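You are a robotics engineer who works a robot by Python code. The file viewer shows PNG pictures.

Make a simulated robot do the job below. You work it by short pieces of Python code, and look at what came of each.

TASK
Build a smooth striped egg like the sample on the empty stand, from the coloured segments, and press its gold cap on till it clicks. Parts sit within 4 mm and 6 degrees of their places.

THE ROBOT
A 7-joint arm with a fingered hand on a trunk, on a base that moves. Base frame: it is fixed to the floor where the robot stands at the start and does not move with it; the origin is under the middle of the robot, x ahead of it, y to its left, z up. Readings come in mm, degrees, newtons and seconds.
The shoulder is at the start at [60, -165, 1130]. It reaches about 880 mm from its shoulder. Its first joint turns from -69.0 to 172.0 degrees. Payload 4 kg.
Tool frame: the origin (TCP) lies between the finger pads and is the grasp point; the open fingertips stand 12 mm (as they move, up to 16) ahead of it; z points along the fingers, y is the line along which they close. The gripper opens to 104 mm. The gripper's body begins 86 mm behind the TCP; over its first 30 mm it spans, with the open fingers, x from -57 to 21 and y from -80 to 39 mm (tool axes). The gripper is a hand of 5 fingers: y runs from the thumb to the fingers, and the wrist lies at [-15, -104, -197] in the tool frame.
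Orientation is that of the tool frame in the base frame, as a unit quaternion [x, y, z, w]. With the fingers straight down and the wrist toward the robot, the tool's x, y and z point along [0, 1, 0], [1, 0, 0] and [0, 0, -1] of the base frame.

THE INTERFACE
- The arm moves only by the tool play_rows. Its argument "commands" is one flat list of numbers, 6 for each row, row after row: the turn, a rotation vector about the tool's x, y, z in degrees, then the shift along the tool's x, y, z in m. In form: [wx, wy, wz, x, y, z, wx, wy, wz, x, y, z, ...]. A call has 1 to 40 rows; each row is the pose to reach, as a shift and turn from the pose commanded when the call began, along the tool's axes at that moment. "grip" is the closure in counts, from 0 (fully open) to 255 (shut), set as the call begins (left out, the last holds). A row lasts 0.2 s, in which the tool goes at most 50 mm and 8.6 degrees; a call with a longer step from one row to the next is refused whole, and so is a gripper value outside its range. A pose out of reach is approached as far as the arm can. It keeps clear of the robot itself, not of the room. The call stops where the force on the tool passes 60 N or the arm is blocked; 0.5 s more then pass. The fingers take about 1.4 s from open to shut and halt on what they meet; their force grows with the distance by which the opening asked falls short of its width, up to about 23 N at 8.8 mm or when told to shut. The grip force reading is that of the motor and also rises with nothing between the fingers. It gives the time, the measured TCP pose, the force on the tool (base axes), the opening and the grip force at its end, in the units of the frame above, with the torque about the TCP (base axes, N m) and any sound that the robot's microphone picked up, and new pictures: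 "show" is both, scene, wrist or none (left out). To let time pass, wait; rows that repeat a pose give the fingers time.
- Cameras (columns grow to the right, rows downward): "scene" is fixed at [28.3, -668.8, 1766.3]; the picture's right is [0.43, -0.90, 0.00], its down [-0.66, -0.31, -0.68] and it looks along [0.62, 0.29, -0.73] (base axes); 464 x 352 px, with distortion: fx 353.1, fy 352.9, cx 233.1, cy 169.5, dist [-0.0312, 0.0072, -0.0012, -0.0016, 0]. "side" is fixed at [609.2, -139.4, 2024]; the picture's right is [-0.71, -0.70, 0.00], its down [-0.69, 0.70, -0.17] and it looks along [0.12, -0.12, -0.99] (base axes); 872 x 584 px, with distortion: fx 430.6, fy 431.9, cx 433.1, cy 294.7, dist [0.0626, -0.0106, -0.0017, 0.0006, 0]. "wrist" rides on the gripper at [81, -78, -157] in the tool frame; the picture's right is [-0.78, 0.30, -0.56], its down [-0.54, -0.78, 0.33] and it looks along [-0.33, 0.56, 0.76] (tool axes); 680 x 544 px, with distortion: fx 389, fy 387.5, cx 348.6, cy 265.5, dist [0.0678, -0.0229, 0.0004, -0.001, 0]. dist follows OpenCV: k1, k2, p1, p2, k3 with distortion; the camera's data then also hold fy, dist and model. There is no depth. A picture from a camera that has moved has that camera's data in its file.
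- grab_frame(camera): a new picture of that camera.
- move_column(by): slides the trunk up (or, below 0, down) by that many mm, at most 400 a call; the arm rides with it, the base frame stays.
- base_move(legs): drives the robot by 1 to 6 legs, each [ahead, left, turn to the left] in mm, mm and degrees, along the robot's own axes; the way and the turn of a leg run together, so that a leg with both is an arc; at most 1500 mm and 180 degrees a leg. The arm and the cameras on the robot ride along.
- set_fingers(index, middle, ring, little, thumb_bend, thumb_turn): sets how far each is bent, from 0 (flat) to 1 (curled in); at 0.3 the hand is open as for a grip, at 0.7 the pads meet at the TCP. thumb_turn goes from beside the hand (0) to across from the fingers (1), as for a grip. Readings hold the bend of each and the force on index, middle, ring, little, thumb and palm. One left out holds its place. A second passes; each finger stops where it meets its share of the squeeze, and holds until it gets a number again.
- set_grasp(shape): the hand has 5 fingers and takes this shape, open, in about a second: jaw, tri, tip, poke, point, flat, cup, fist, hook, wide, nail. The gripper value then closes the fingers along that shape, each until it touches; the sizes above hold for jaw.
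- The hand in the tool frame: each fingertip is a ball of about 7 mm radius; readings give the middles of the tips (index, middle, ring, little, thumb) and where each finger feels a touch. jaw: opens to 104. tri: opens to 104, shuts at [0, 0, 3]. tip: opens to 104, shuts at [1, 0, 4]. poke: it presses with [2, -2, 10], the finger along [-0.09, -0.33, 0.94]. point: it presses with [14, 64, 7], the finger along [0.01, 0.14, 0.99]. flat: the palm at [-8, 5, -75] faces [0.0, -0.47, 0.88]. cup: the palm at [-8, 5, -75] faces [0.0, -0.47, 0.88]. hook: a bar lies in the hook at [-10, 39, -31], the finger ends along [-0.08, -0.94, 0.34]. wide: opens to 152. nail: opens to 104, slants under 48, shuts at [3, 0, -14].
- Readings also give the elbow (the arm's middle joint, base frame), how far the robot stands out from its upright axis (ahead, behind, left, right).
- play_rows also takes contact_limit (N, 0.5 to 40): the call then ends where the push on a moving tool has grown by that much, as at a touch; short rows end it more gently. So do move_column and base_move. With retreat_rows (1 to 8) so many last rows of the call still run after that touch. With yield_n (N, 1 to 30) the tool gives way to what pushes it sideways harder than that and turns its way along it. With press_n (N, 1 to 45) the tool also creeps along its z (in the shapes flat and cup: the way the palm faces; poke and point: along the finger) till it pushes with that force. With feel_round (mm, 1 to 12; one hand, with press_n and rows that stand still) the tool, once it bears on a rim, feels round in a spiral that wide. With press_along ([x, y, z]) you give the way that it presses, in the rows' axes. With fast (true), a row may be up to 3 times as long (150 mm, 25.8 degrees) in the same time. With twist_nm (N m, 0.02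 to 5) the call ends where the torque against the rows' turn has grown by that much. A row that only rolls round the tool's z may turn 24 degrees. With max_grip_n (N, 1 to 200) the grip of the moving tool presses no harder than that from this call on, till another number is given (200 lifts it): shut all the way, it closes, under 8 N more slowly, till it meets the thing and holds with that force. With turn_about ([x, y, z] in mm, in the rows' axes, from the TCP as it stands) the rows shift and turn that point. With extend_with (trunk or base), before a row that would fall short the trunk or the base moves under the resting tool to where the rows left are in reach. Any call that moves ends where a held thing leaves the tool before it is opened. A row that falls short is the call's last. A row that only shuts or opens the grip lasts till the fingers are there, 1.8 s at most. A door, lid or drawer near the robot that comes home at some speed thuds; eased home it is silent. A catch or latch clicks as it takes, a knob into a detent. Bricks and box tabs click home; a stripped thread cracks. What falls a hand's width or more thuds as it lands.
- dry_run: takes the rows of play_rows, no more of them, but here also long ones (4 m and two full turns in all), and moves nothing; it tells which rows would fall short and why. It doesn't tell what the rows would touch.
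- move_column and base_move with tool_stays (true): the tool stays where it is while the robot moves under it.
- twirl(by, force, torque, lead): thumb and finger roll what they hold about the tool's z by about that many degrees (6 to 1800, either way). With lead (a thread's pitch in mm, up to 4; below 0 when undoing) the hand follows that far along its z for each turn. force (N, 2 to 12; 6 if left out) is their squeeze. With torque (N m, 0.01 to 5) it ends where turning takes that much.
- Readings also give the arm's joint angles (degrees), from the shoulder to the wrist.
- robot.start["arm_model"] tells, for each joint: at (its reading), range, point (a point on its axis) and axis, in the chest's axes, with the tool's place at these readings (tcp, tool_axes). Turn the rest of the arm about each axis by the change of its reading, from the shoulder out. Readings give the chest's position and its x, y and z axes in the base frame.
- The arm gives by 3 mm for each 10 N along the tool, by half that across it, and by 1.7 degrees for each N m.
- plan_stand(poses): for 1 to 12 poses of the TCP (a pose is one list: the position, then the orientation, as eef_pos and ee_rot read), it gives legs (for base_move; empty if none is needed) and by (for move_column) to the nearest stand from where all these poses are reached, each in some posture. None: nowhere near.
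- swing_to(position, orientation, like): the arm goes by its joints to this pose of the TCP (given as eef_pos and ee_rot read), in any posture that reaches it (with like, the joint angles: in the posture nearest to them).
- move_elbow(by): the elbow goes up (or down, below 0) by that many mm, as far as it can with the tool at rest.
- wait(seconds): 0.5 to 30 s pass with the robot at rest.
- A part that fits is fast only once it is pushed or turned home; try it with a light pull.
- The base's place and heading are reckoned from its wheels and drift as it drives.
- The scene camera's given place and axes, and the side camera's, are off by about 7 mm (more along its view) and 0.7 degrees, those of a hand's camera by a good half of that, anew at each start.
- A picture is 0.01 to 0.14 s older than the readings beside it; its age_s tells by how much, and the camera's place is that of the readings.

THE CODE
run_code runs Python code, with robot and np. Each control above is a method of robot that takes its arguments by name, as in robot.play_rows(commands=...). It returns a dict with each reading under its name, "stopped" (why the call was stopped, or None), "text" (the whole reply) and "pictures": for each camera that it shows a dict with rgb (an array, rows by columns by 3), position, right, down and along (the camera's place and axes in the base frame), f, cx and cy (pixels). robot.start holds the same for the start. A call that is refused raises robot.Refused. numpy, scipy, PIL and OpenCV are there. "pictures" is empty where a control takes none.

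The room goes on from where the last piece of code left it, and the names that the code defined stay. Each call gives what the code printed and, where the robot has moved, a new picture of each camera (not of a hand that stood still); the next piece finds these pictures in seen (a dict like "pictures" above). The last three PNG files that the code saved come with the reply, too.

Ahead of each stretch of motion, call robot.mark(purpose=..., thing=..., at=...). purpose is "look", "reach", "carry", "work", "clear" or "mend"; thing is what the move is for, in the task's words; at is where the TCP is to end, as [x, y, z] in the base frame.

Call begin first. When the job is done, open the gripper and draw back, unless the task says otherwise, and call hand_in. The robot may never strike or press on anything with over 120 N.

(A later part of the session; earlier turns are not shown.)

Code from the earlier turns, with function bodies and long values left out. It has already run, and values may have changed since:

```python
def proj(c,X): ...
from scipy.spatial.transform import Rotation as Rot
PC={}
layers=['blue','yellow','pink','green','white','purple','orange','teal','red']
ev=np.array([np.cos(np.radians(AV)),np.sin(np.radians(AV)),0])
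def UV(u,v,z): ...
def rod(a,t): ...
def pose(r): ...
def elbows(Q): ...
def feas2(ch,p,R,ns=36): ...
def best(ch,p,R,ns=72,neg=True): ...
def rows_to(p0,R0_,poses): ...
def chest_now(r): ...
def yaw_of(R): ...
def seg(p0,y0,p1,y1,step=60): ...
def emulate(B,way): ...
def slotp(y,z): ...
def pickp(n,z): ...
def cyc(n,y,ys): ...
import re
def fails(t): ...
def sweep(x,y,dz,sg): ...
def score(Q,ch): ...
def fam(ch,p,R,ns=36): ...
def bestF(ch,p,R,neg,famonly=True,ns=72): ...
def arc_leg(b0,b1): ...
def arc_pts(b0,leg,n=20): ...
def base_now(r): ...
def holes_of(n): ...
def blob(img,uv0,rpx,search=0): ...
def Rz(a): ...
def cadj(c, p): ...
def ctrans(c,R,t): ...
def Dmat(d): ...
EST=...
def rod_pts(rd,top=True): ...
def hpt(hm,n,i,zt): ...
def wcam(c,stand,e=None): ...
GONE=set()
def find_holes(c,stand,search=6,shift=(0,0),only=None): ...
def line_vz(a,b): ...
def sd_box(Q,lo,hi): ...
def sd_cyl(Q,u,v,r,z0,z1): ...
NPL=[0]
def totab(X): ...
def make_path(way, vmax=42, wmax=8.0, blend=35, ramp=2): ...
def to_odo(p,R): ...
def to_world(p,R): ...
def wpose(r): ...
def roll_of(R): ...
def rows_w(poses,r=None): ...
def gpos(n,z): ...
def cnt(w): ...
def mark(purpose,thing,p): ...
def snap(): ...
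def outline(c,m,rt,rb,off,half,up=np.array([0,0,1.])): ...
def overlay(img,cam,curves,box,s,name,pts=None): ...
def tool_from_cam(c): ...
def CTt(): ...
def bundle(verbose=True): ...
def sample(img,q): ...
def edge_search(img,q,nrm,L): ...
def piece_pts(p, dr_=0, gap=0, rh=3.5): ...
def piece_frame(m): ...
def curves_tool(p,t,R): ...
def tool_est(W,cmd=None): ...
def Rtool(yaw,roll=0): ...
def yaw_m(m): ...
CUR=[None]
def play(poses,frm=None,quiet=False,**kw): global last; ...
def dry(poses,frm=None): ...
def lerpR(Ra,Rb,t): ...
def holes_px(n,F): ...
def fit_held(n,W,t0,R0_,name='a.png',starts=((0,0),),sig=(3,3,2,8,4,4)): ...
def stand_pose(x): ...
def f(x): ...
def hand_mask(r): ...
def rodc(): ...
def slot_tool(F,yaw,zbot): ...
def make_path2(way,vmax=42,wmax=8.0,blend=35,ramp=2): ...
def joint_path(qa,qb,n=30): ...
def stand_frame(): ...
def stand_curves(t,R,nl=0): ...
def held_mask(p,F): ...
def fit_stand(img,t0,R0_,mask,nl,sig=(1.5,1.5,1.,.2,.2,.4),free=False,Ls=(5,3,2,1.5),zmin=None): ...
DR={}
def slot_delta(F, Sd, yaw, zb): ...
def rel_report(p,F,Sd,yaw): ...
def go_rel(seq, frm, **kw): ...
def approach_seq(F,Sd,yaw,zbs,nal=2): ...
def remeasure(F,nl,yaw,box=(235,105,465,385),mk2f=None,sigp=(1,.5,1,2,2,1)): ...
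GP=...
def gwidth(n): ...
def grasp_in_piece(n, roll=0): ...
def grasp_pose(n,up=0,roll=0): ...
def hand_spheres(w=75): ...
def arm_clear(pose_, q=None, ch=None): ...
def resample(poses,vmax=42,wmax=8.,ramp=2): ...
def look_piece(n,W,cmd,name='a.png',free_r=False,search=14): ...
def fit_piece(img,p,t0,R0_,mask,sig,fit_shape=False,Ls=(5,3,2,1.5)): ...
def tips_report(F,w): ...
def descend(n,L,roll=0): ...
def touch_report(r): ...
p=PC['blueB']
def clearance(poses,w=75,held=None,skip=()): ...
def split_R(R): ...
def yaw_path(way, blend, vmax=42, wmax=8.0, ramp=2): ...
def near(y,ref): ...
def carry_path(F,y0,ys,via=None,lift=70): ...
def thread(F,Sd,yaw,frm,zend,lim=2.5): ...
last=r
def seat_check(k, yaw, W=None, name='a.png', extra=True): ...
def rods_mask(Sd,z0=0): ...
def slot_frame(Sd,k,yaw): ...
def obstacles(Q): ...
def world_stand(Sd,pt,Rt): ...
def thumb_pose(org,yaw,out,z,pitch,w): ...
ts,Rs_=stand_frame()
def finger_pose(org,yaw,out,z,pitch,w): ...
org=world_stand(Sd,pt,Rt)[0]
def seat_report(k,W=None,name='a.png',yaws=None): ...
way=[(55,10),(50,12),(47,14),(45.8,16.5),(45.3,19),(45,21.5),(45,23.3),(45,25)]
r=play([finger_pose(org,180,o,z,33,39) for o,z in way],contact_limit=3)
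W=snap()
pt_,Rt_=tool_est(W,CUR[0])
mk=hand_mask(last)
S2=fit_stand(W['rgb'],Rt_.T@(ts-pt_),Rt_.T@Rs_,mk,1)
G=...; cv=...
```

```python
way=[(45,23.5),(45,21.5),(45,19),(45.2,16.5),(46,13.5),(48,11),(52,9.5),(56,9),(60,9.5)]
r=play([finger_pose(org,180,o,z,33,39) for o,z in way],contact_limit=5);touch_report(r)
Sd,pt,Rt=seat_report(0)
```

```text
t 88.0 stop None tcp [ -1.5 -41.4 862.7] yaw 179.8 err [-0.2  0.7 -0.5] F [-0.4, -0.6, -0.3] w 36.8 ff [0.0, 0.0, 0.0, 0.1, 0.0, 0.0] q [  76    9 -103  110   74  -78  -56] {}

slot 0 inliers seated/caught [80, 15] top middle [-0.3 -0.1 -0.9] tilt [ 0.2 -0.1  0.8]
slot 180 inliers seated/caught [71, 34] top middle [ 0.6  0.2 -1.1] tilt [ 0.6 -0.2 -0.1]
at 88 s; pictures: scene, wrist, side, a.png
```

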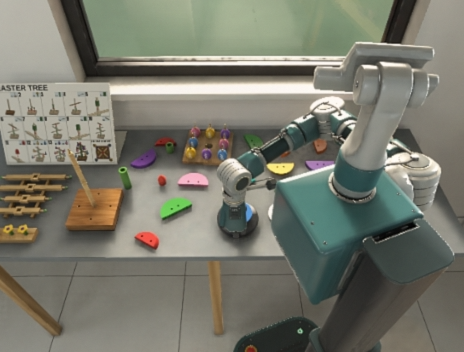

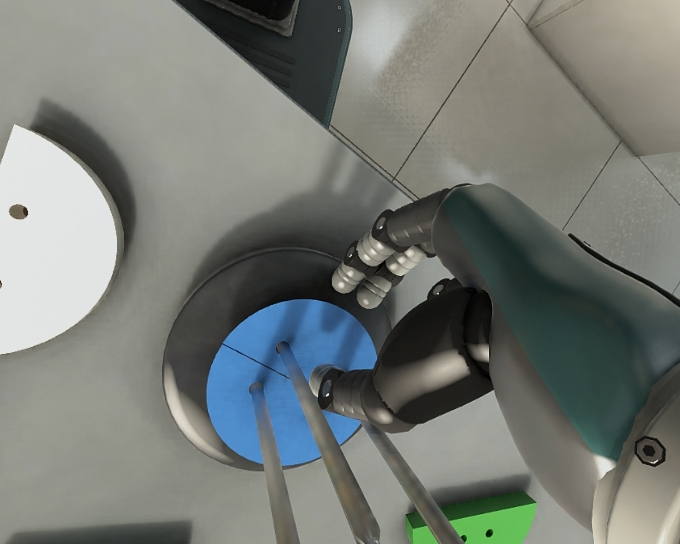

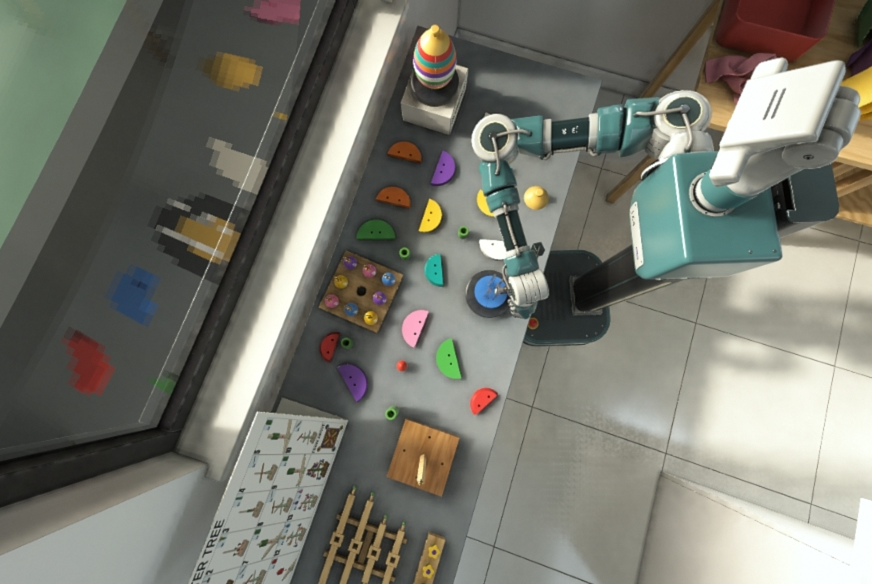

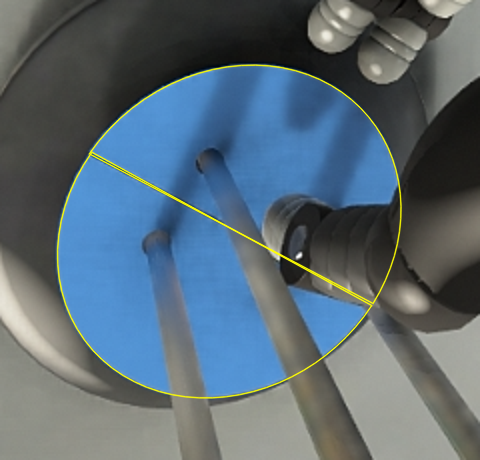

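```python
EST['rod'][:2]=world_stand(Sd,pt,Rt)[0][:2]*.5+EST['rod'][:2]*.5;EST['rod'][3:]=972.2,836.2
def reach_path(n,y0,y1,roll=0,pre=None,top=1012,via=None,hov=35):
    p0,R_=CUR[0] or wpose(last);pg,Rg=grasp_pose(n,hov,roll);a,ta=split_R(R_);b,tb=split_R(Rg);a=near(a,y0);b=near(b,y1)
    way=[(p0,a,ta)]+(pre or [(np.r_[p0[:2],top],a,ta)]);p1=way[-1][0];ta=way[-1][2];a=way[-1][1];d=(pg-p1)*[1,1,0];D=np.linalg.norm(d)
    mid=via or [(np.r_[(p1+d/D*min(120,D*.6))[:2],top],min(.6,120/D))]
    way+=[(m,a+(b-a)*f,ta+(tb-ta)*f) for m,f in mid]+[(pg+[0,0,45],b,tb),(pg,b,tb)]
    return yaw_path(way,[16]*(len(way)-len(mid)-3)+[45]*len(mid)+[30])
def check(path,w,extra=(),held=None,skip0=0,frm=None):
    cl=clearance(path[skip0:],w,held,('table',));full=path+list(extra)
    d=dry(full if len(full)<=40 else full[::2]+full[-1:],frm);print(len(path),cl,d);return 'every row' in d and len(path)<=40,cl
p0,R_=CUR[0];a,ta=split_R(R_);a=near(a,180)
path=reach_path('yellowA',180,181,pre=[(p0-ev*22+[0,0,25],a,ta),(p0-ev*22+[0,0,150],a,ta*.5)],top=1020)
ok,cl=check(path,60,[grasp_pose('yellowA')],skip0=1);print(clearance([grasp_pose('yellowA')],64,skip=('table',)),arm_clear(grasp_pose('yellowA')))
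if ok and min([v[0] for v in cl.values()]+[99])>=3:
    mark('reach','yellow segment',grasp_pose('yellowA')[0]);r=play(path,grip=cnt(64));print(r['elbow'])
    W=snap();L1=look_piece('yellowA',W,CUR[0],free_r=True)
```

```text
16 {'rods': (10, 'row', 1, 'sph', 2)} every row is in reach
{} [(1071, 62, 'wall'), (1105, 62, 'wall'), (1125, 62, 'wall'), (1144, 62, 'wall'), (1162, 62, 'wall'), (1178, 62, 'wall')]
t 91.8 stop None tcp [164.2 220.9 850.2] yaw -178.7 err [-1.4 -0.3 -0.7] F [0.4, 0.9, 0.5] w 66.2 ff [0.1, 0.1, 0.0, 0.0, 0.0, 0.0] q [  70   24  -85   48  107 -106 -136] {}
[886.4, -654.0, 1124.4]
yellowA holes 2 shift [-0.1  0.2  0.5] dyaw -0.46 shape [ 0.35  0.   -0.01] n 107 107 med 0.08 sd [0.21 0.18 0.52]
at 92 s; pictures: scene, wrist, side, a.png
```

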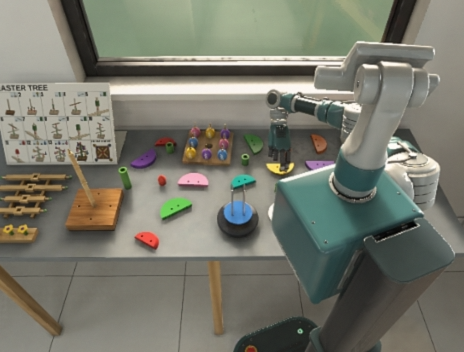

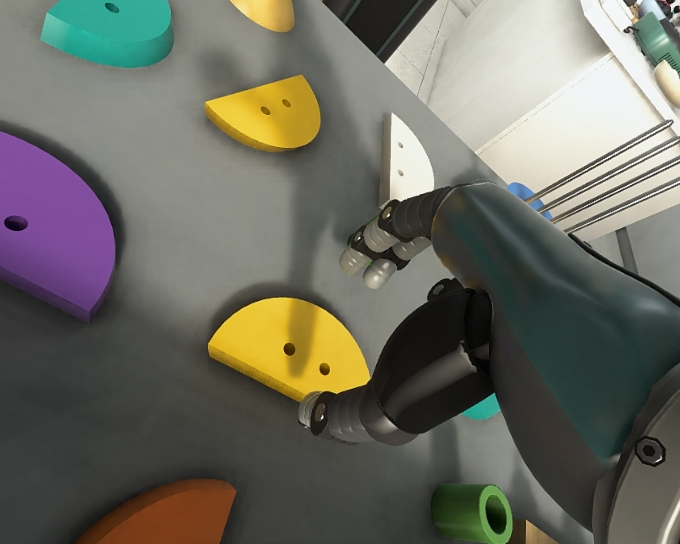

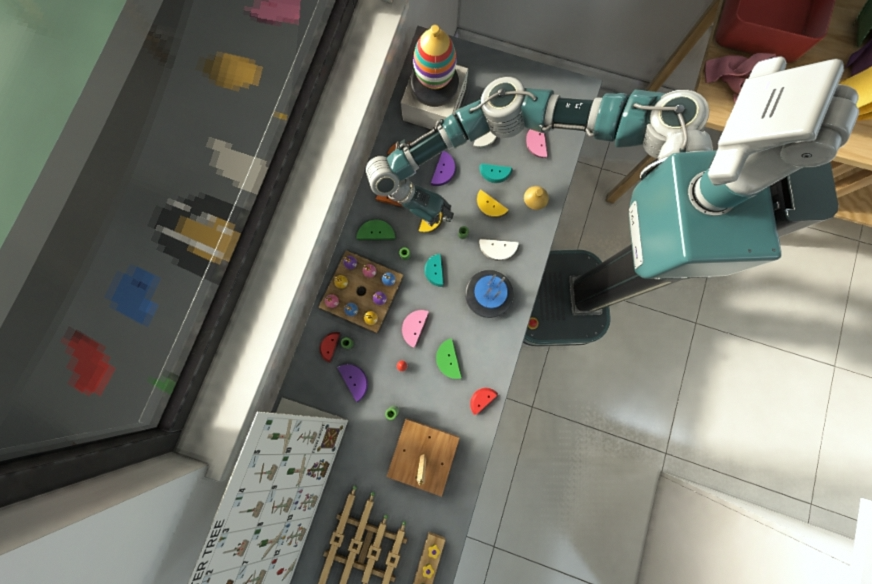

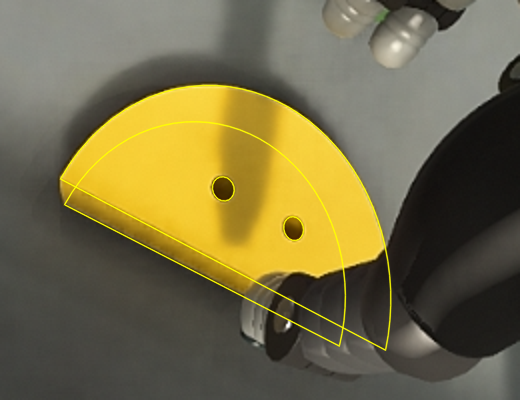

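```python
GP.update(yellow=(16.2,11.2),pink=(15,11.2))
def grasp(n,L1,roll=0,force=7,short=8):
    p=PC[n];r=descend(n,L1,roll)
    if r['stopped']: print('descent stopped');return None
    W=snap();L2=look_piece(n,W,CUR[0],None,search=5);tips_report(L2,gwidth(n))
    t,R=grasp_in_piece(n,roll);d=(L2['t']+L2['R']@t);d=d*.8 if np.linalg.norm(d)>.45 else d*0
    r=go_rel([(d,np.eye(3))]*7,CUR[0],grip=cnt(gwidth(n)-short),max_grip_n=force);touch_report(r)
    W=snap();F=fit_piece(W['rgb'],p,L2['t']-d-[0,0,.8],L2['R'],hand_mask(last),(2,2,1.5,4,3,3),Ls=(6,4,2.5,2,1.5))
    print('held',F['t'].round(1),'turned',np.degrees(Rot.from_matrix(L2['R'].T@F['R']).as_rotvec()).round(1),F['n'],F['nin']);tips_report(F,r['width'])
    overlay(W['rgb'],CTt(),curves_tool(p,F['t'],F['R']),(200,240,440,440),2,'b.png');return F
def carry(n,F,y0,ys,thing,via=None,lift=70,go=True):
    global p
    p=PC[n];path=carry_path(F,y0,ys,via,lift);ok,cl=check(path,gwidth(n),[slot_tool(F,ys,945)],(p,F),2)
    if not(go and ok and min([v[0] for v in cl.values()]+[99])>=4): return None
    mark('carry',thing,slot_tool(F,ys,945)[0]);r=play(path);touch_report(r);GONE.add(n)
    return remeasure(F,p['k'],ys,box=(170,240,440,540),sigp=(1,1,1,3,2,1.5))
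PC['yellowB']['dr']=PC['yellowA']['dr'];DR[2]=PC['yellowA']['dr']
FH=grasp('yellowA',L1)
if FH and last['finger forces'][4]>3 and FH['nin']>45: out=carry('yellowA',FH,181,270,'yellow segment')
```

```text
t 94.3 stop None tcp [163.8 223.6 816.1] yaw -179.3 err [ 1.1  0.9 -0.8] F [-0.2, 0.1, -0.3] w 66.2 ff [0.1, 0.1, 0.0, 0.0, 0.1, 0.1] q [  67   21  -85   41  105 -105 -141] {}
yellowA holes 2 shift [-0.7 -0.8  0.3] dyaw 0.07 shape [0.01 0.01 0.01] n 105 105 med 0.08 sd [0.16 0.16 0.34]
finger heights [np.float64(15.7), np.float64(15.8), np.float64(10.8)] thumb x,y [-0.4 -8.5]
t 96.2 stop None tcp [164.9 223.  816.3] yaw -179.3 err [ 2.1  0.5 -0.9] F [1.0, 0.6, 0.0] w 43.4 ff [3.2, 3.1, 0.0, 0.0, 6.4, 0.0] q [  67   21  -85   42  105 -105 -140] {'mean force': [-0.17, -0.22, -0.07], 'touch': [[7.6, 23.0, 3.9], [-7.4, 22.8, 4.9], None, None, [-0.1, -26.7, 3.9]]}
 touch 0 [7.6, 23.0, 3.9] dist 5.9 down -5.0; touch 1 [-7.4, 22.8, 4.9] dist 6.3 down 11.0; touch 4 [-0.1, -26.7, 3.9] dist 6.0 down 8.0;
held [ -0.  -26.7   0.3] turned [ 0.  -0.   0.4] 84 84
finger heights [np.float64(15.8), np.float64(15.9), np.float64(11.6)] thumb x,y [ 0.  -1.8]
16 {'rods': (11, 'row', 13, 'sph', 34)} every row is in reach
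t 99.9 stop None tcp [ 23.3  -1.7 996.2] yaw -89.8 err [-0.2  2.1 -1.6] F [-0.9, -0.7, -1.2] w 44.9 ff [3.2, 3.0, 0.0, 0.1, 6.3, 0.1] q [  96   -2 -104   94  113 -114 -154] {'touch': [[8.4, 23.2, 3.9], [-8.2, 23.1, 3.9], None, None, [0.0, -27.0, 3.9]]}
 touch 0 [8.4, 23.2, 3.9] dist 5.5 down -5.0; touch 1 [-8.2, 23.1, 3.9] dist 5.3 down 5.0; touch 4 [0.0, -27.0, 3.9] dist 5.7 down 8.0;
held [ -0.4 -27.    0.5] [4.6 0.5 0.4] 82 81
stand [ 0.03  0.02 -0.12  0.05 -0.07 -0.05  0.01 -0.02] (75, 250) 313 [0.16 0.22 0.54 0.12 0.09 0.1 ]
holes from tips (along, out, down) [array([-0.13, -0.93, -8.15]), array([-0.14, -0.9 , -8.38])] tilt [-0.8  0.5  0.1]
at 100 s; pictures: scene, wrist, side, b.png, a.png
```

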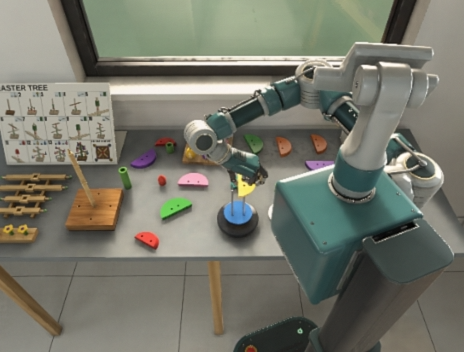

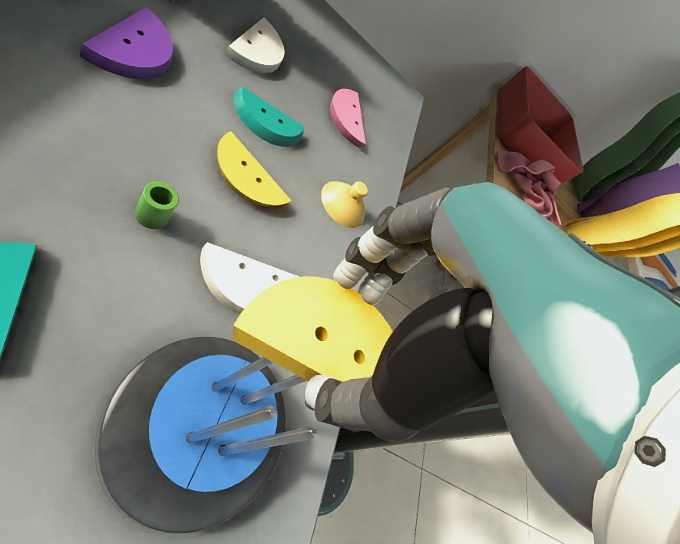

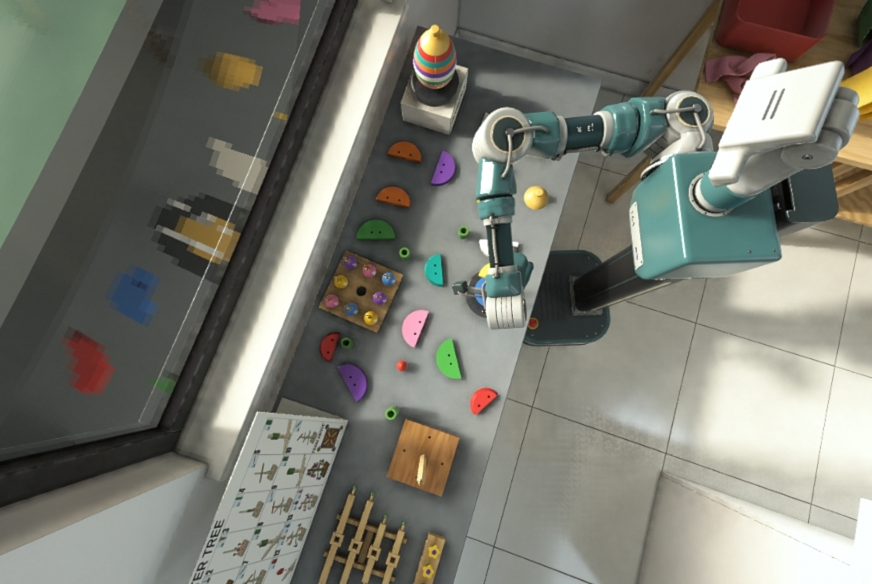

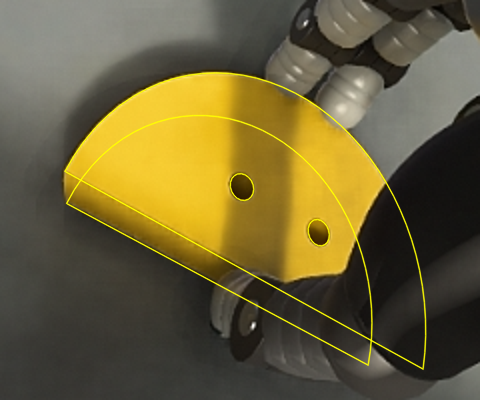

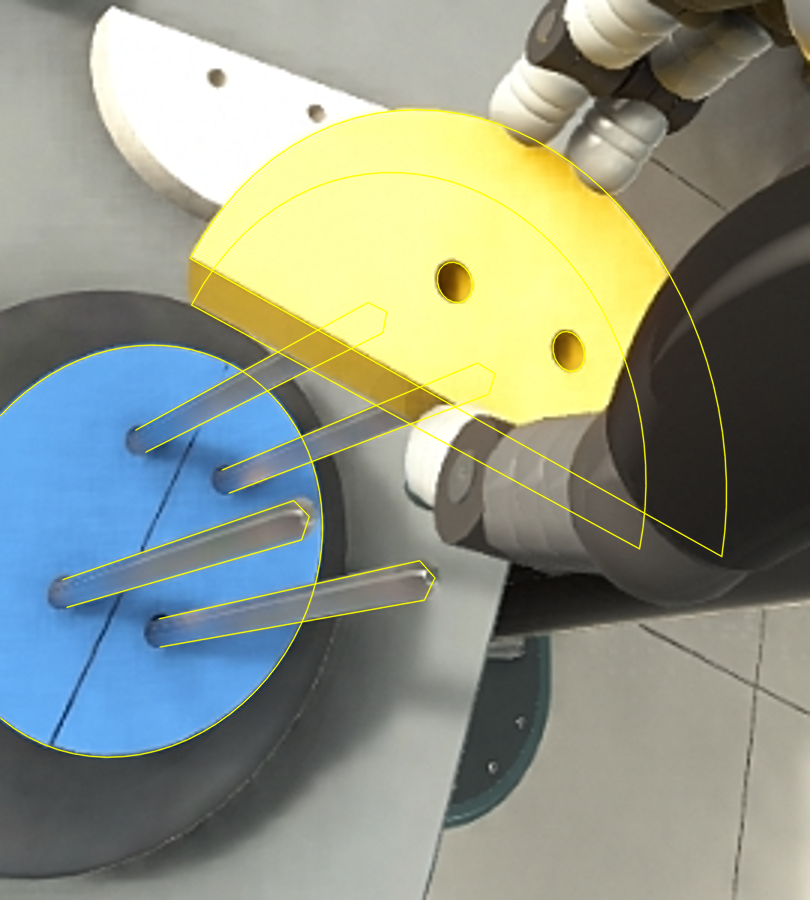

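```python
def thread(F,Sd,yaw,frm,zend,tilt=-3.,bias=.3,lim=3,z_t=123):
    up=Sd['R'][:,2];z=(F['t']+F['R']@[0,15,14]-Sd['t'])@up
    zbs=[z+(139.5-z)*a for a in(.35,.7,1)]+[138,136.5,135,133.3,131.3,128.8,125.5];zbs=[a for a in zbs if a>zend+1]
    zbs+=list(np.arange(122,zend+1.5,-3.5))+[zend];seq=approach_seq(F,Sd,yaw,zbs);out=[]
    for (t,R),zb in zip(seq,zbs):
        a=np.clip((z_t-zb)/max(z_t-zend,1e-3),0,1) if zend<z_t else 0;Rp=R@F['R'];ctr=t+R@(F['t']+F['R']@[0,p['off'],7])
        dR=rod(Rp[:,0],np.radians(tilt*a));out.append((ctr+dR@(t-ctr)+Rp[:,1]*bias*a,dR@R))
    d=dry([(frm[0]+frm[1]@t,frm[1]@R) for t,R in out],frm)
    if 'every row' not in d: print(d);return None
    r=go_rel(out,frm,contact_limit=lim);touch_report(r);return r
W,pt,Rt,F,Sd=out
r=thread(F,Sd,270,(pt,Rt),108)
def depth_report(p,F,Sd,yaw):
    tp,Rp=slot_frame(Sd,0,yaw);H=lambda z:[(Rp.T@(F['t']+F['R']@[s*p['half'],p['off'],z]-tp)-[s*p['half'],p['off'],0])[:2].round(1) for s in(-1,1)]
    print('hole offsets top',H(0),'bottom',H(14))
W,pt,Rt,F,Sd=remeasure(F,p['k'],270,box=(190,260,440,500),sigp=(1,1,1,3,2,1.5));depth_report(p,F,Sd,270)
```

```text
t 103.3 stop None tcp [ 24.9  -0.5 959.8] yaw -89.8 err [ 1.2  1.1 -1.4] F [-0.8, -1.8, 0.6] w 44.8 ff [3.3, 3.4, 0.0, 0.0, 6.4, 0.0] q [  90   -3 -106   91  109 -115 -155] {'touch': [[8.3, 23.0, 4.0], [-8.9, 23.5, 3.8], None, None, [-0.4, -26.9, 3.1]]}
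 touch 0 [8.3, 23.0, 4.0] dist 5.7 down -2.0; touch 1 [-8.9, 23.5, 3.8] dist 5.7 down 3.0; touch 4 [-0.4, -26.9, 3.1] dist 5.7 down -2.0;
held [ -0.7 -26.8   0.6] [4.7 0.2 0.4] 80 71
stand [-0.11  0.98 -0.47 -0.01 -0.15 -0.06 -0.05 -0.01] (69, 200) 261 [0.19 0.24 0.47 0.12 0.1  0.11]
holes from tips (along, out, down) [array([-0.04,  0.86, 28.02]), array([-0.04,  0.88, 28.13])] tilt [-2.8 -0.3  0. ]
hole offsets top [array([0. , 0.2]), array([0. , 0.2])] bottom [array([-0. ,  0.9]), array([-0. ,  0.9])]
at 103 s; pictures: scene, wrist, side, a.png
```

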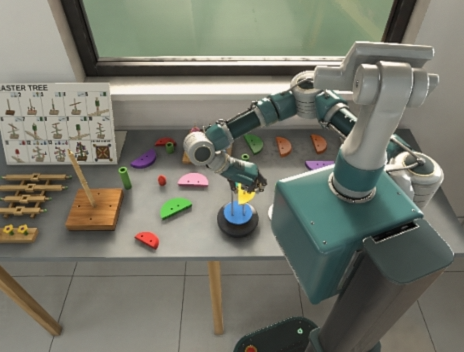

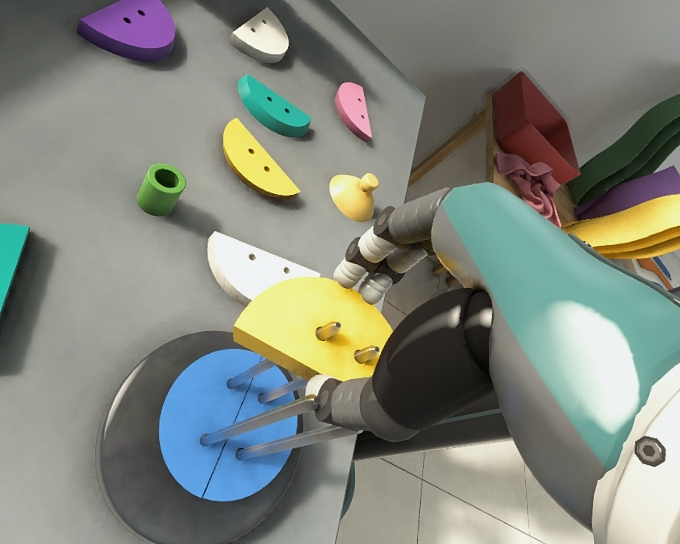

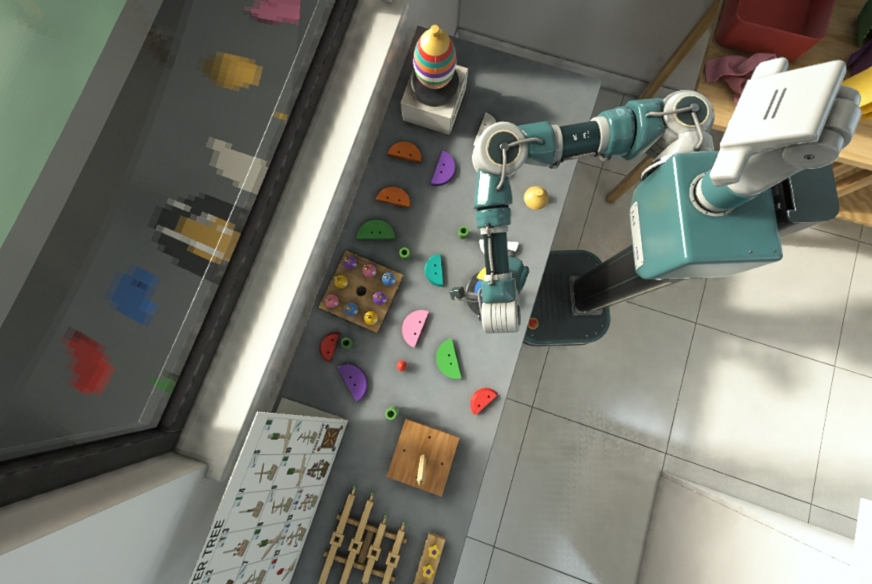

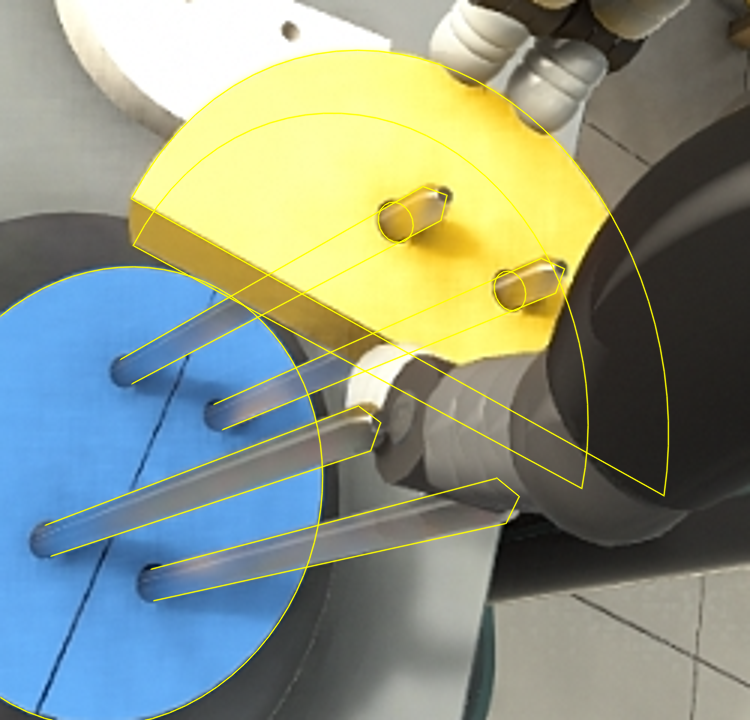

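```python
def release(n,thing,w=None):
    mark('clear',thing,(CUR[0] or wpose(last))[0]);c0=CUR[0] or wpose(last)
    r=play([c0]*2,grip=cnt(w or gwidth(n)+9));NPL[0]+=1;return r
def seat_report(k,yaws,name='a.png',W=None):
    W=W or snap();pt,Rt=tool_est(W,CUR[0]);mk=hand_mask(last);ts,Rs_=stand_frame();p=PC[layers[k]+'B']
    Sd=fit_stand(W['rgb'],Rt.T@(ts-pt),Rt.T@Rs_,mk,k+1);cv=[];ok=True
    for yaw in yaws:
        tp,Rp=slot_frame(Sd,k,yaw);res=[]
        for dz,ax in[(0,0),(14,5.4)]:
            res.append(fit_piece(W['rgb'],p,tp-Rp[:,2]*dz,Rp@rod(np.array([1.,0,0]),np.radians(ax)),mk|rods_mask(Sd,14*k+18+dz),(1,1,.6,.5,.5,1.5),Ls=(2.5,2,1.5)))
        G=max(res,key=lambda g:g['nin']);cv+=curves_tool(p,G['t'],G['R'])[:1];ok&=res[0]['nin']>1.25*res[1]['nin']
        print('slot',yaw,'inliers seated/caught',[g['nin'] for g in res],'top middle',(Rp.T@(G['t']-tp)).round(1),'tilt',np.degrees(Rot.from_matrix(Rp.T@G['R']).as_rotvec()).round(1))
    q=proj(CTt(),tp)[0].astype(int);box=(max(q[0]-120,0),max(q[1]-115,0),min(q[0]+120,680),min(q[1]+115,544))
    if name: overlay(W['rgb'],CTt(),cv,box,2,name)
    return Sd,pt,Rt,ok
r=release('yellowA','yellow segment');Sd,pt,Rt,ok=seat_report(1,[270])
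path=reach_path('yellowB',270,71,via=[(UV(130,30,1012),.45)]);check(path,60,[grasp_pose('yellowB')],skip0=2);print(clearance([grasp_pose('yellowB')],64,skip=('table',)),arm_clear(grasp_pose('yellowB')))
```

```text
t 105.0 stop None tcp [ 24.9  -0.3 959.9] yaw -89.8 err [ 1.3  1.2 -1.3] F [0.8, -0.2, 0.3] w 59.5 ff [0.1, 0.0, 0.0, 0.0, 0.1, 0.1] q [  90   -3 -106   91  109 -115 -155] {'mean force': [-0.24, -0.1, -0.23]}
slot 270 inliers seated/caught [88, 24] top middle [-0.4 -0.4  0.3] tilt [-0.   0.1 -0.2]
29 {'rods': (23, 'row', 1, 'sph', 2)} would fall short: row 25, 26, 27, 28, 29, 30 (row 25: joint 7 at its end (1 is at the shoulder); short by 5.0 mm and 157.0 degrees; another posture of the arm reaches the last pose; with extend_with the robot looks for a place from which the rows are in reach)
{} [(895, 29, 'table'), (901, 35, 'table'), (918, 52, 'table'), (976, 110, 'table'), (1059, 123, 'cap'), (1150, 123, 'cap'), (1218, 123, 'cap')]
at 105 s; pictures: scene, wrist, side, a.png
```

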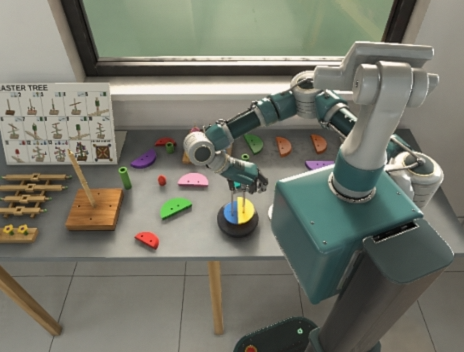

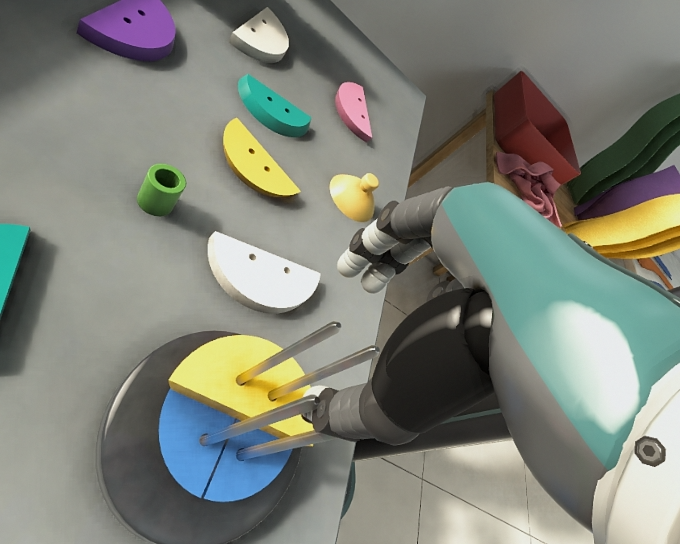

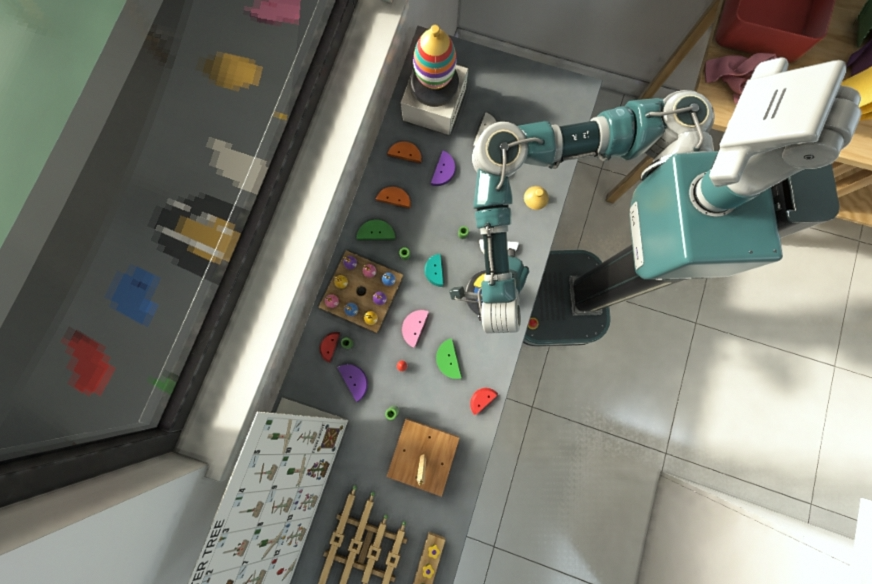

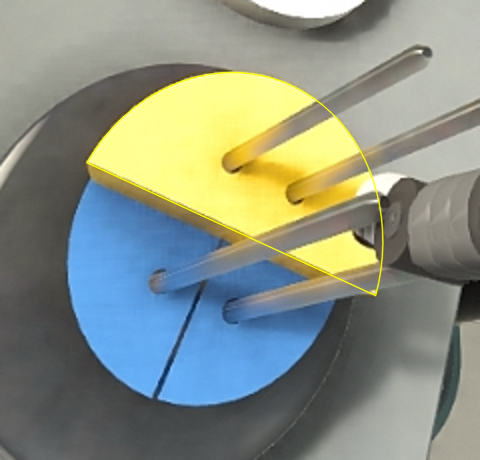

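```python
def thin(path,n):
    i=np.unique(np.linspace(0,len(path)-1,min(n,len(path))).round().astype(int));return [path[j] for j in i]
def nominal_F(n,roll=0):
    t,R=grasp_in_piece(n,roll);return dict(t=-R.T@t,R=R.T)
def future(n,y1,ys,roll=0,via=None):
    c0=CUR[0];CUR[0]=grasp_pose(n,0,roll);F=nominal_F(n,roll);pa=carry_path(F,y1,ys,via);CUR[0]=c0
    return [grasp_pose(n,0,roll)]+thin(pa,14)+[slot_tool(F,ys,945)]
def short(t): return 'OK' if 'every row' in t else re.sub(r' \(1 is at the shoulder\)|; another.*|; with ext.*','',t)
for nm,via in[('early',[(UV(130,30,1012),.8)]),('late',[(UV(150,60,1012),.15)]),('far',[(UV(120,120,1012),.3),(UV(250,140,960),.7)]),('far2',[(UV(110,110,1012),.2),(UV(260,110,930),.45)]),('low',[(UV(120,20,1012),.2),(UV(240,60,900),.5)])]:
    path=reach_path('yellowB',270,71,via=via);print(nm,len(path),clearance(path[2:],60,skip=('table',)),short(dry(thin(path,22)+future('yellowB',71,90))))
```

```text
early 29 {'rods': (24, 'row', 2, 'sph', 2)} would fall short: row 19, 20, 21, 22, 23, 24, 25, 26, 27, 28, 29, 30, 31, 32, 33, 34, 35, 36, 37 (row 19: joint 7 at its end; short by 15.0 mm and 154.0 degrees
late 29 {'rods': (23, 'row', 0, 'sph', 2)} would fall short: row 19, 20, 21, 22, 23, 24, 25, 26, 27, 28, 29, 30, 31, 32, 33, 34, 35, 36, 37 (row 19: joint 7 at its end; short by 3.0 mm and 160.0 degrees
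far 29 {} would fall short: row 19, 20, 21, 22, 23, 24, 25, 26, 27, 28, 29, 30, 31, 32, 33, 34, 35, 36, 37 (row 19: joint 7 at its end; short by 6.0 mm and 173.0 degrees
far2 29 {} would fall short: row 19, 20, 21, 22, 23, 24, 25, 26, 27, 28, 29, 30, 31, 32, 33, 34, 35, 36, 37 (row 19: joint 7 at its end; short by 2.0 mm and 164.0 degrees
low 29 {'rods': (23, 'row', 0, 'sph', 2)} would fall short: row 19, 20, 21, 22, 23, 24, 25, 26, 27, 28, 29, 30, 31, 32, 33, 34, 35, 36, 37 (row 19: joint 3, 7 at its end; short by 1.0 mm and 155.0 degrees
at 105 s; pictures: scene, wrist, side
```

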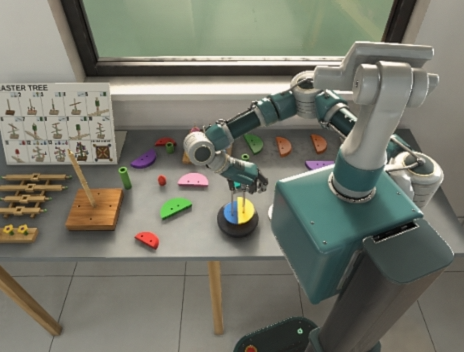

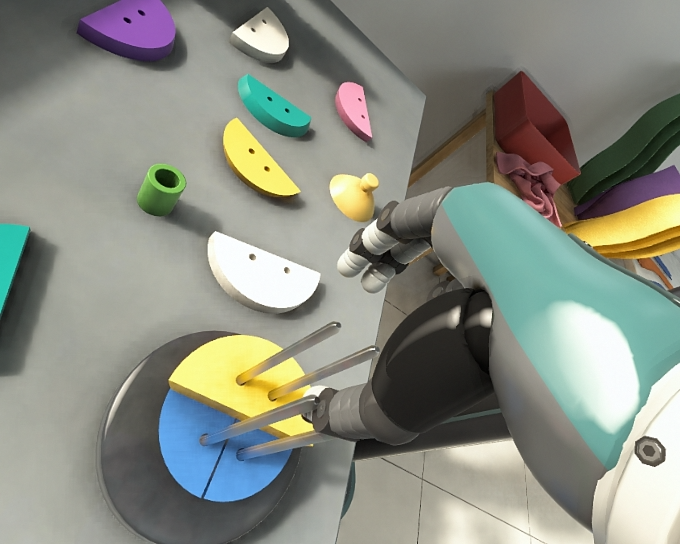

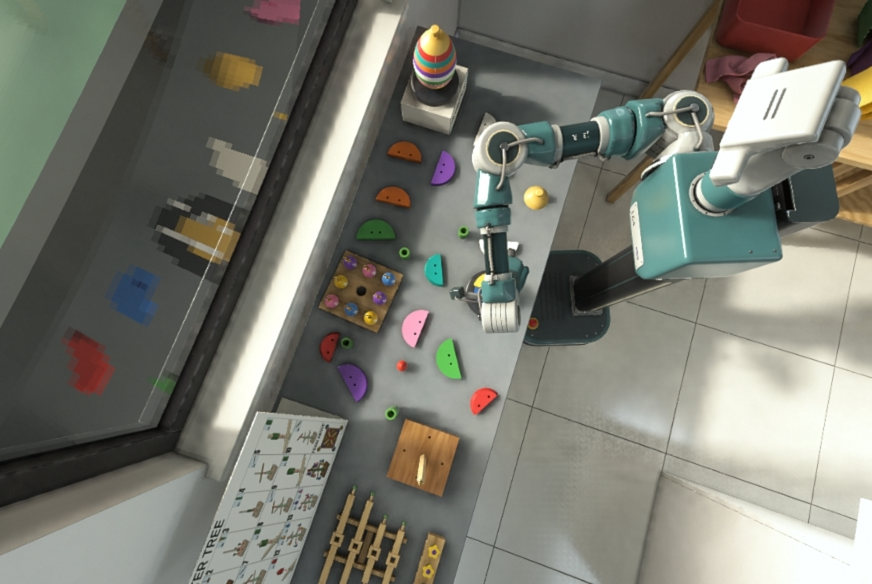

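```python
def rows_to(p0,R0_,poses):
    out=[];prev=np.zeros(3)
    for p_,R in poses:
        rv=Rot.from_matrix(R0_.T@R).as_rotvec();n=np.linalg.norm(rv)
        if n>1e-6: rv=min([rv,rv*(1-2*np.pi/n),rv*(1+2*np.pi/n)],key=lambda a:np.linalg.norm(a-prev))
        prev=rv;out+=list(np.degrees(rv))+list(R0_.T@(np.array(p_)-p0)/1000)
    return [float(a) for a in out]
def reach(n,y0,y1,ys,thing,roll=0,via=None,pre=None,top=1012,go=True,cvia=None,free_r=False,w=None,minc=5):
    path=reach_path(n,y0,y1,roll,pre,top,via);w=w or gwidth(n)+13
    cl=clearance(path[2:]+[grasp_pose(n,0,roll)],w,skip=('table',));d=short(dry(thin(path,22)+future(n,y1,ys,roll,cvia)));print(len(path),cl,d)
    if not(go and d=='OK' and len(path)<=40 and min([v[0] for v in cl.values()]+[99])>=minc): return None
    mark('reach',thing,grasp_pose(n,0,roll)[0]);kw=dict(grip=cnt(w)) if abs(w-last['width'])>4 else {}
    r=play(path,**kw);e=to_world(np.array(r['elbow']),np.eye(3))[0];print('elbow',totab(e).round())
    return look_piece(n,snap(),CUR[0],'c.png',free_r=free_r)
L1=reach('yellowB',270,71,90,'yellow segment',via=[(UV(130,30,1012),.45)],w=65)
```

```text
29 {'rods': (23, 'row', 1, 'sph', 2)} OK
t 111.3 stop None tcp [248.9  74.9 850.7] yaw 70.3 err [ 1.7  1.  -0.7] F [-0.1, 0.0, -0.4] w 65.3 ff [0.0, 0.0, 0.0, 0.0, 0.0, 0.0] q [  85   81 -126  128   49  -17   15] {}
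elbow [ 628.  -39. 1208.]
yellowB holes 2 shift [-0.3  0.8 -0.5] dyaw -0.09 shape [-0.03  0.02 -0.02] n 112 112 med 0.08 sd [0.15 0.15 0.4 ]
at 111 s; pictures: scene, wrist, side, c.png
```

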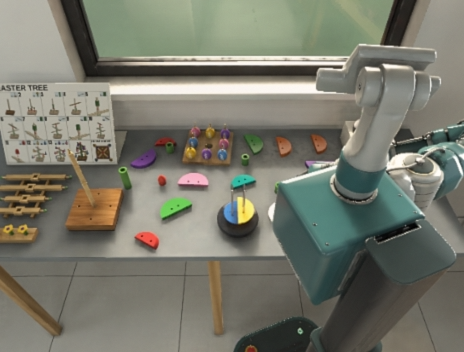

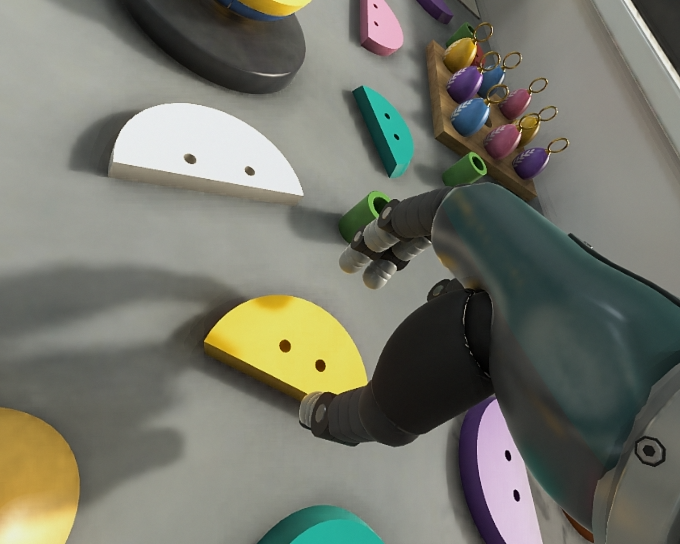

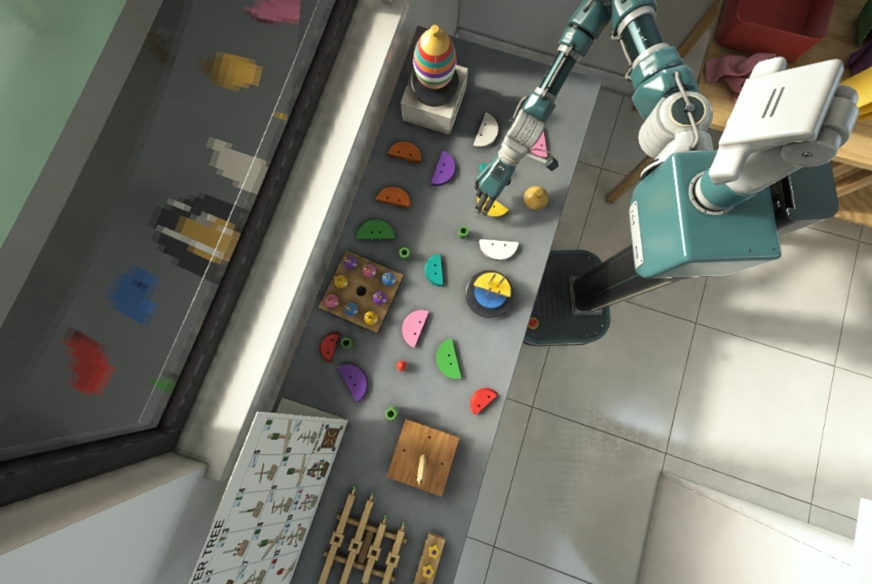

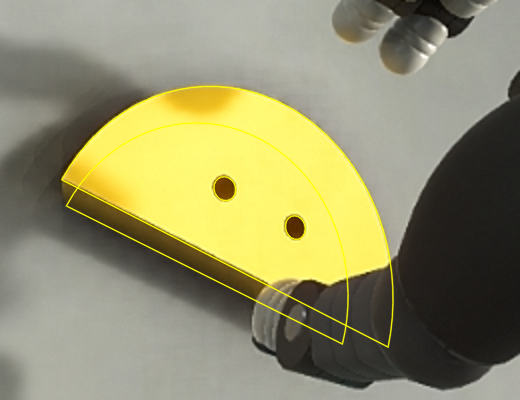

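```python
out=None;FH=grasp('yellowB',L1)
if FH and last['finger forces'][4]>3 and FH['nin']>45: out=carry('yellowB',FH,71,90,'yellow segment')
```

```text
t 113.7 stop None tcp [246.4  75.4 817.3] yaw 70.3 err [1.4 2.6 1.4] F [0.5, -0.1, 0.3] w 65.3 ff [0.0, 0.0, 0.0, 0.1, 0.0, 0.1] q [  74   77 -121  124   36  -14   26] {}
yellowB holes 2 shift [ 0.5  0.4 -0.2] dyaw 0.04 shape [ 0.    0.01 -0.02] n 104 103 med 0.1 sd [0.16 0.15 0.35]
finger heights [np.float64(17.0), np.float64(17.2), np.float64(11.9)] thumb x,y [-0.2 -6.1]
t 116.1 stop None tcp [248.5  73.7 816.2] yaw 70.3 err [0.9 0.6 0.9] F [0.1, 0.1, 1.2] w 45.4 ff [3.2, 3.0, 0.0, 0.0, 6.1, 0.1] q [  74   77 -121  124   35  -14   26] {'mean force': [0.09, 0.33, 0.6], 'touch': [[7.8, 26.2, 5.2], [-8.2, 25.9, 4.8], None, None, [0.3, -23.8, 4.1]]}
 touch 0 [7.8, 26.2, 5.2] dist 4.4 down 18.0; touch 1 [-8.2, 25.9, 4.8] dist 5.5 down 14.0; touch 4 [0.3, -23.8, 4.1] dist 6.9 down 5.0;
held [  0.1 -24.6   0.8] turned [ 0.3 -0.2  0.3] 85 85
finger heights [np.float64(16.7), np.float64(16.8), np.float64(11.8)] thumb x,y [-0.1 -4.9]
13 {'rods': (11, 'row', 10, 'sph', 34)} every row is in reach
t 118.6 stop stopped in row 11: the held thing left the tool; the commanded pose is now the measured one tcp [  72.4   23.2 1021.4] yaw 83.1 err [ 67.1 -76.   23.1] F [0.7, -0.8, -0.1] w 41.3 ff [0.0, 0.1, 0.1, 0.0, 0.0, 0.1] q [  99   53 -104  137   68  -42   31] {'heard': 'thud', 'stopped in row 11': 'the held thing left the tool; the commanded pose is now the measured one'}

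held [ -0.5 -26.7   1.6] [ 4.3 -1.5  2. ] 27 14
stand [-0.11 -0.33 -0.5  -0.01 -0.03  0.01  0.25 -0.04] (42, 232) 257 [0.41 0.16 0.72 0.08 0.17 0.1 ]
holes from tips (along, out, down) [array([ -26.25, -101.63,  -32.34]), array([-26.53, -97.97, -31.88])] tilt [-1.5 -1.2  8.8]
at 119 s; pictures: scene, wrist, side, b.png, a.png
```

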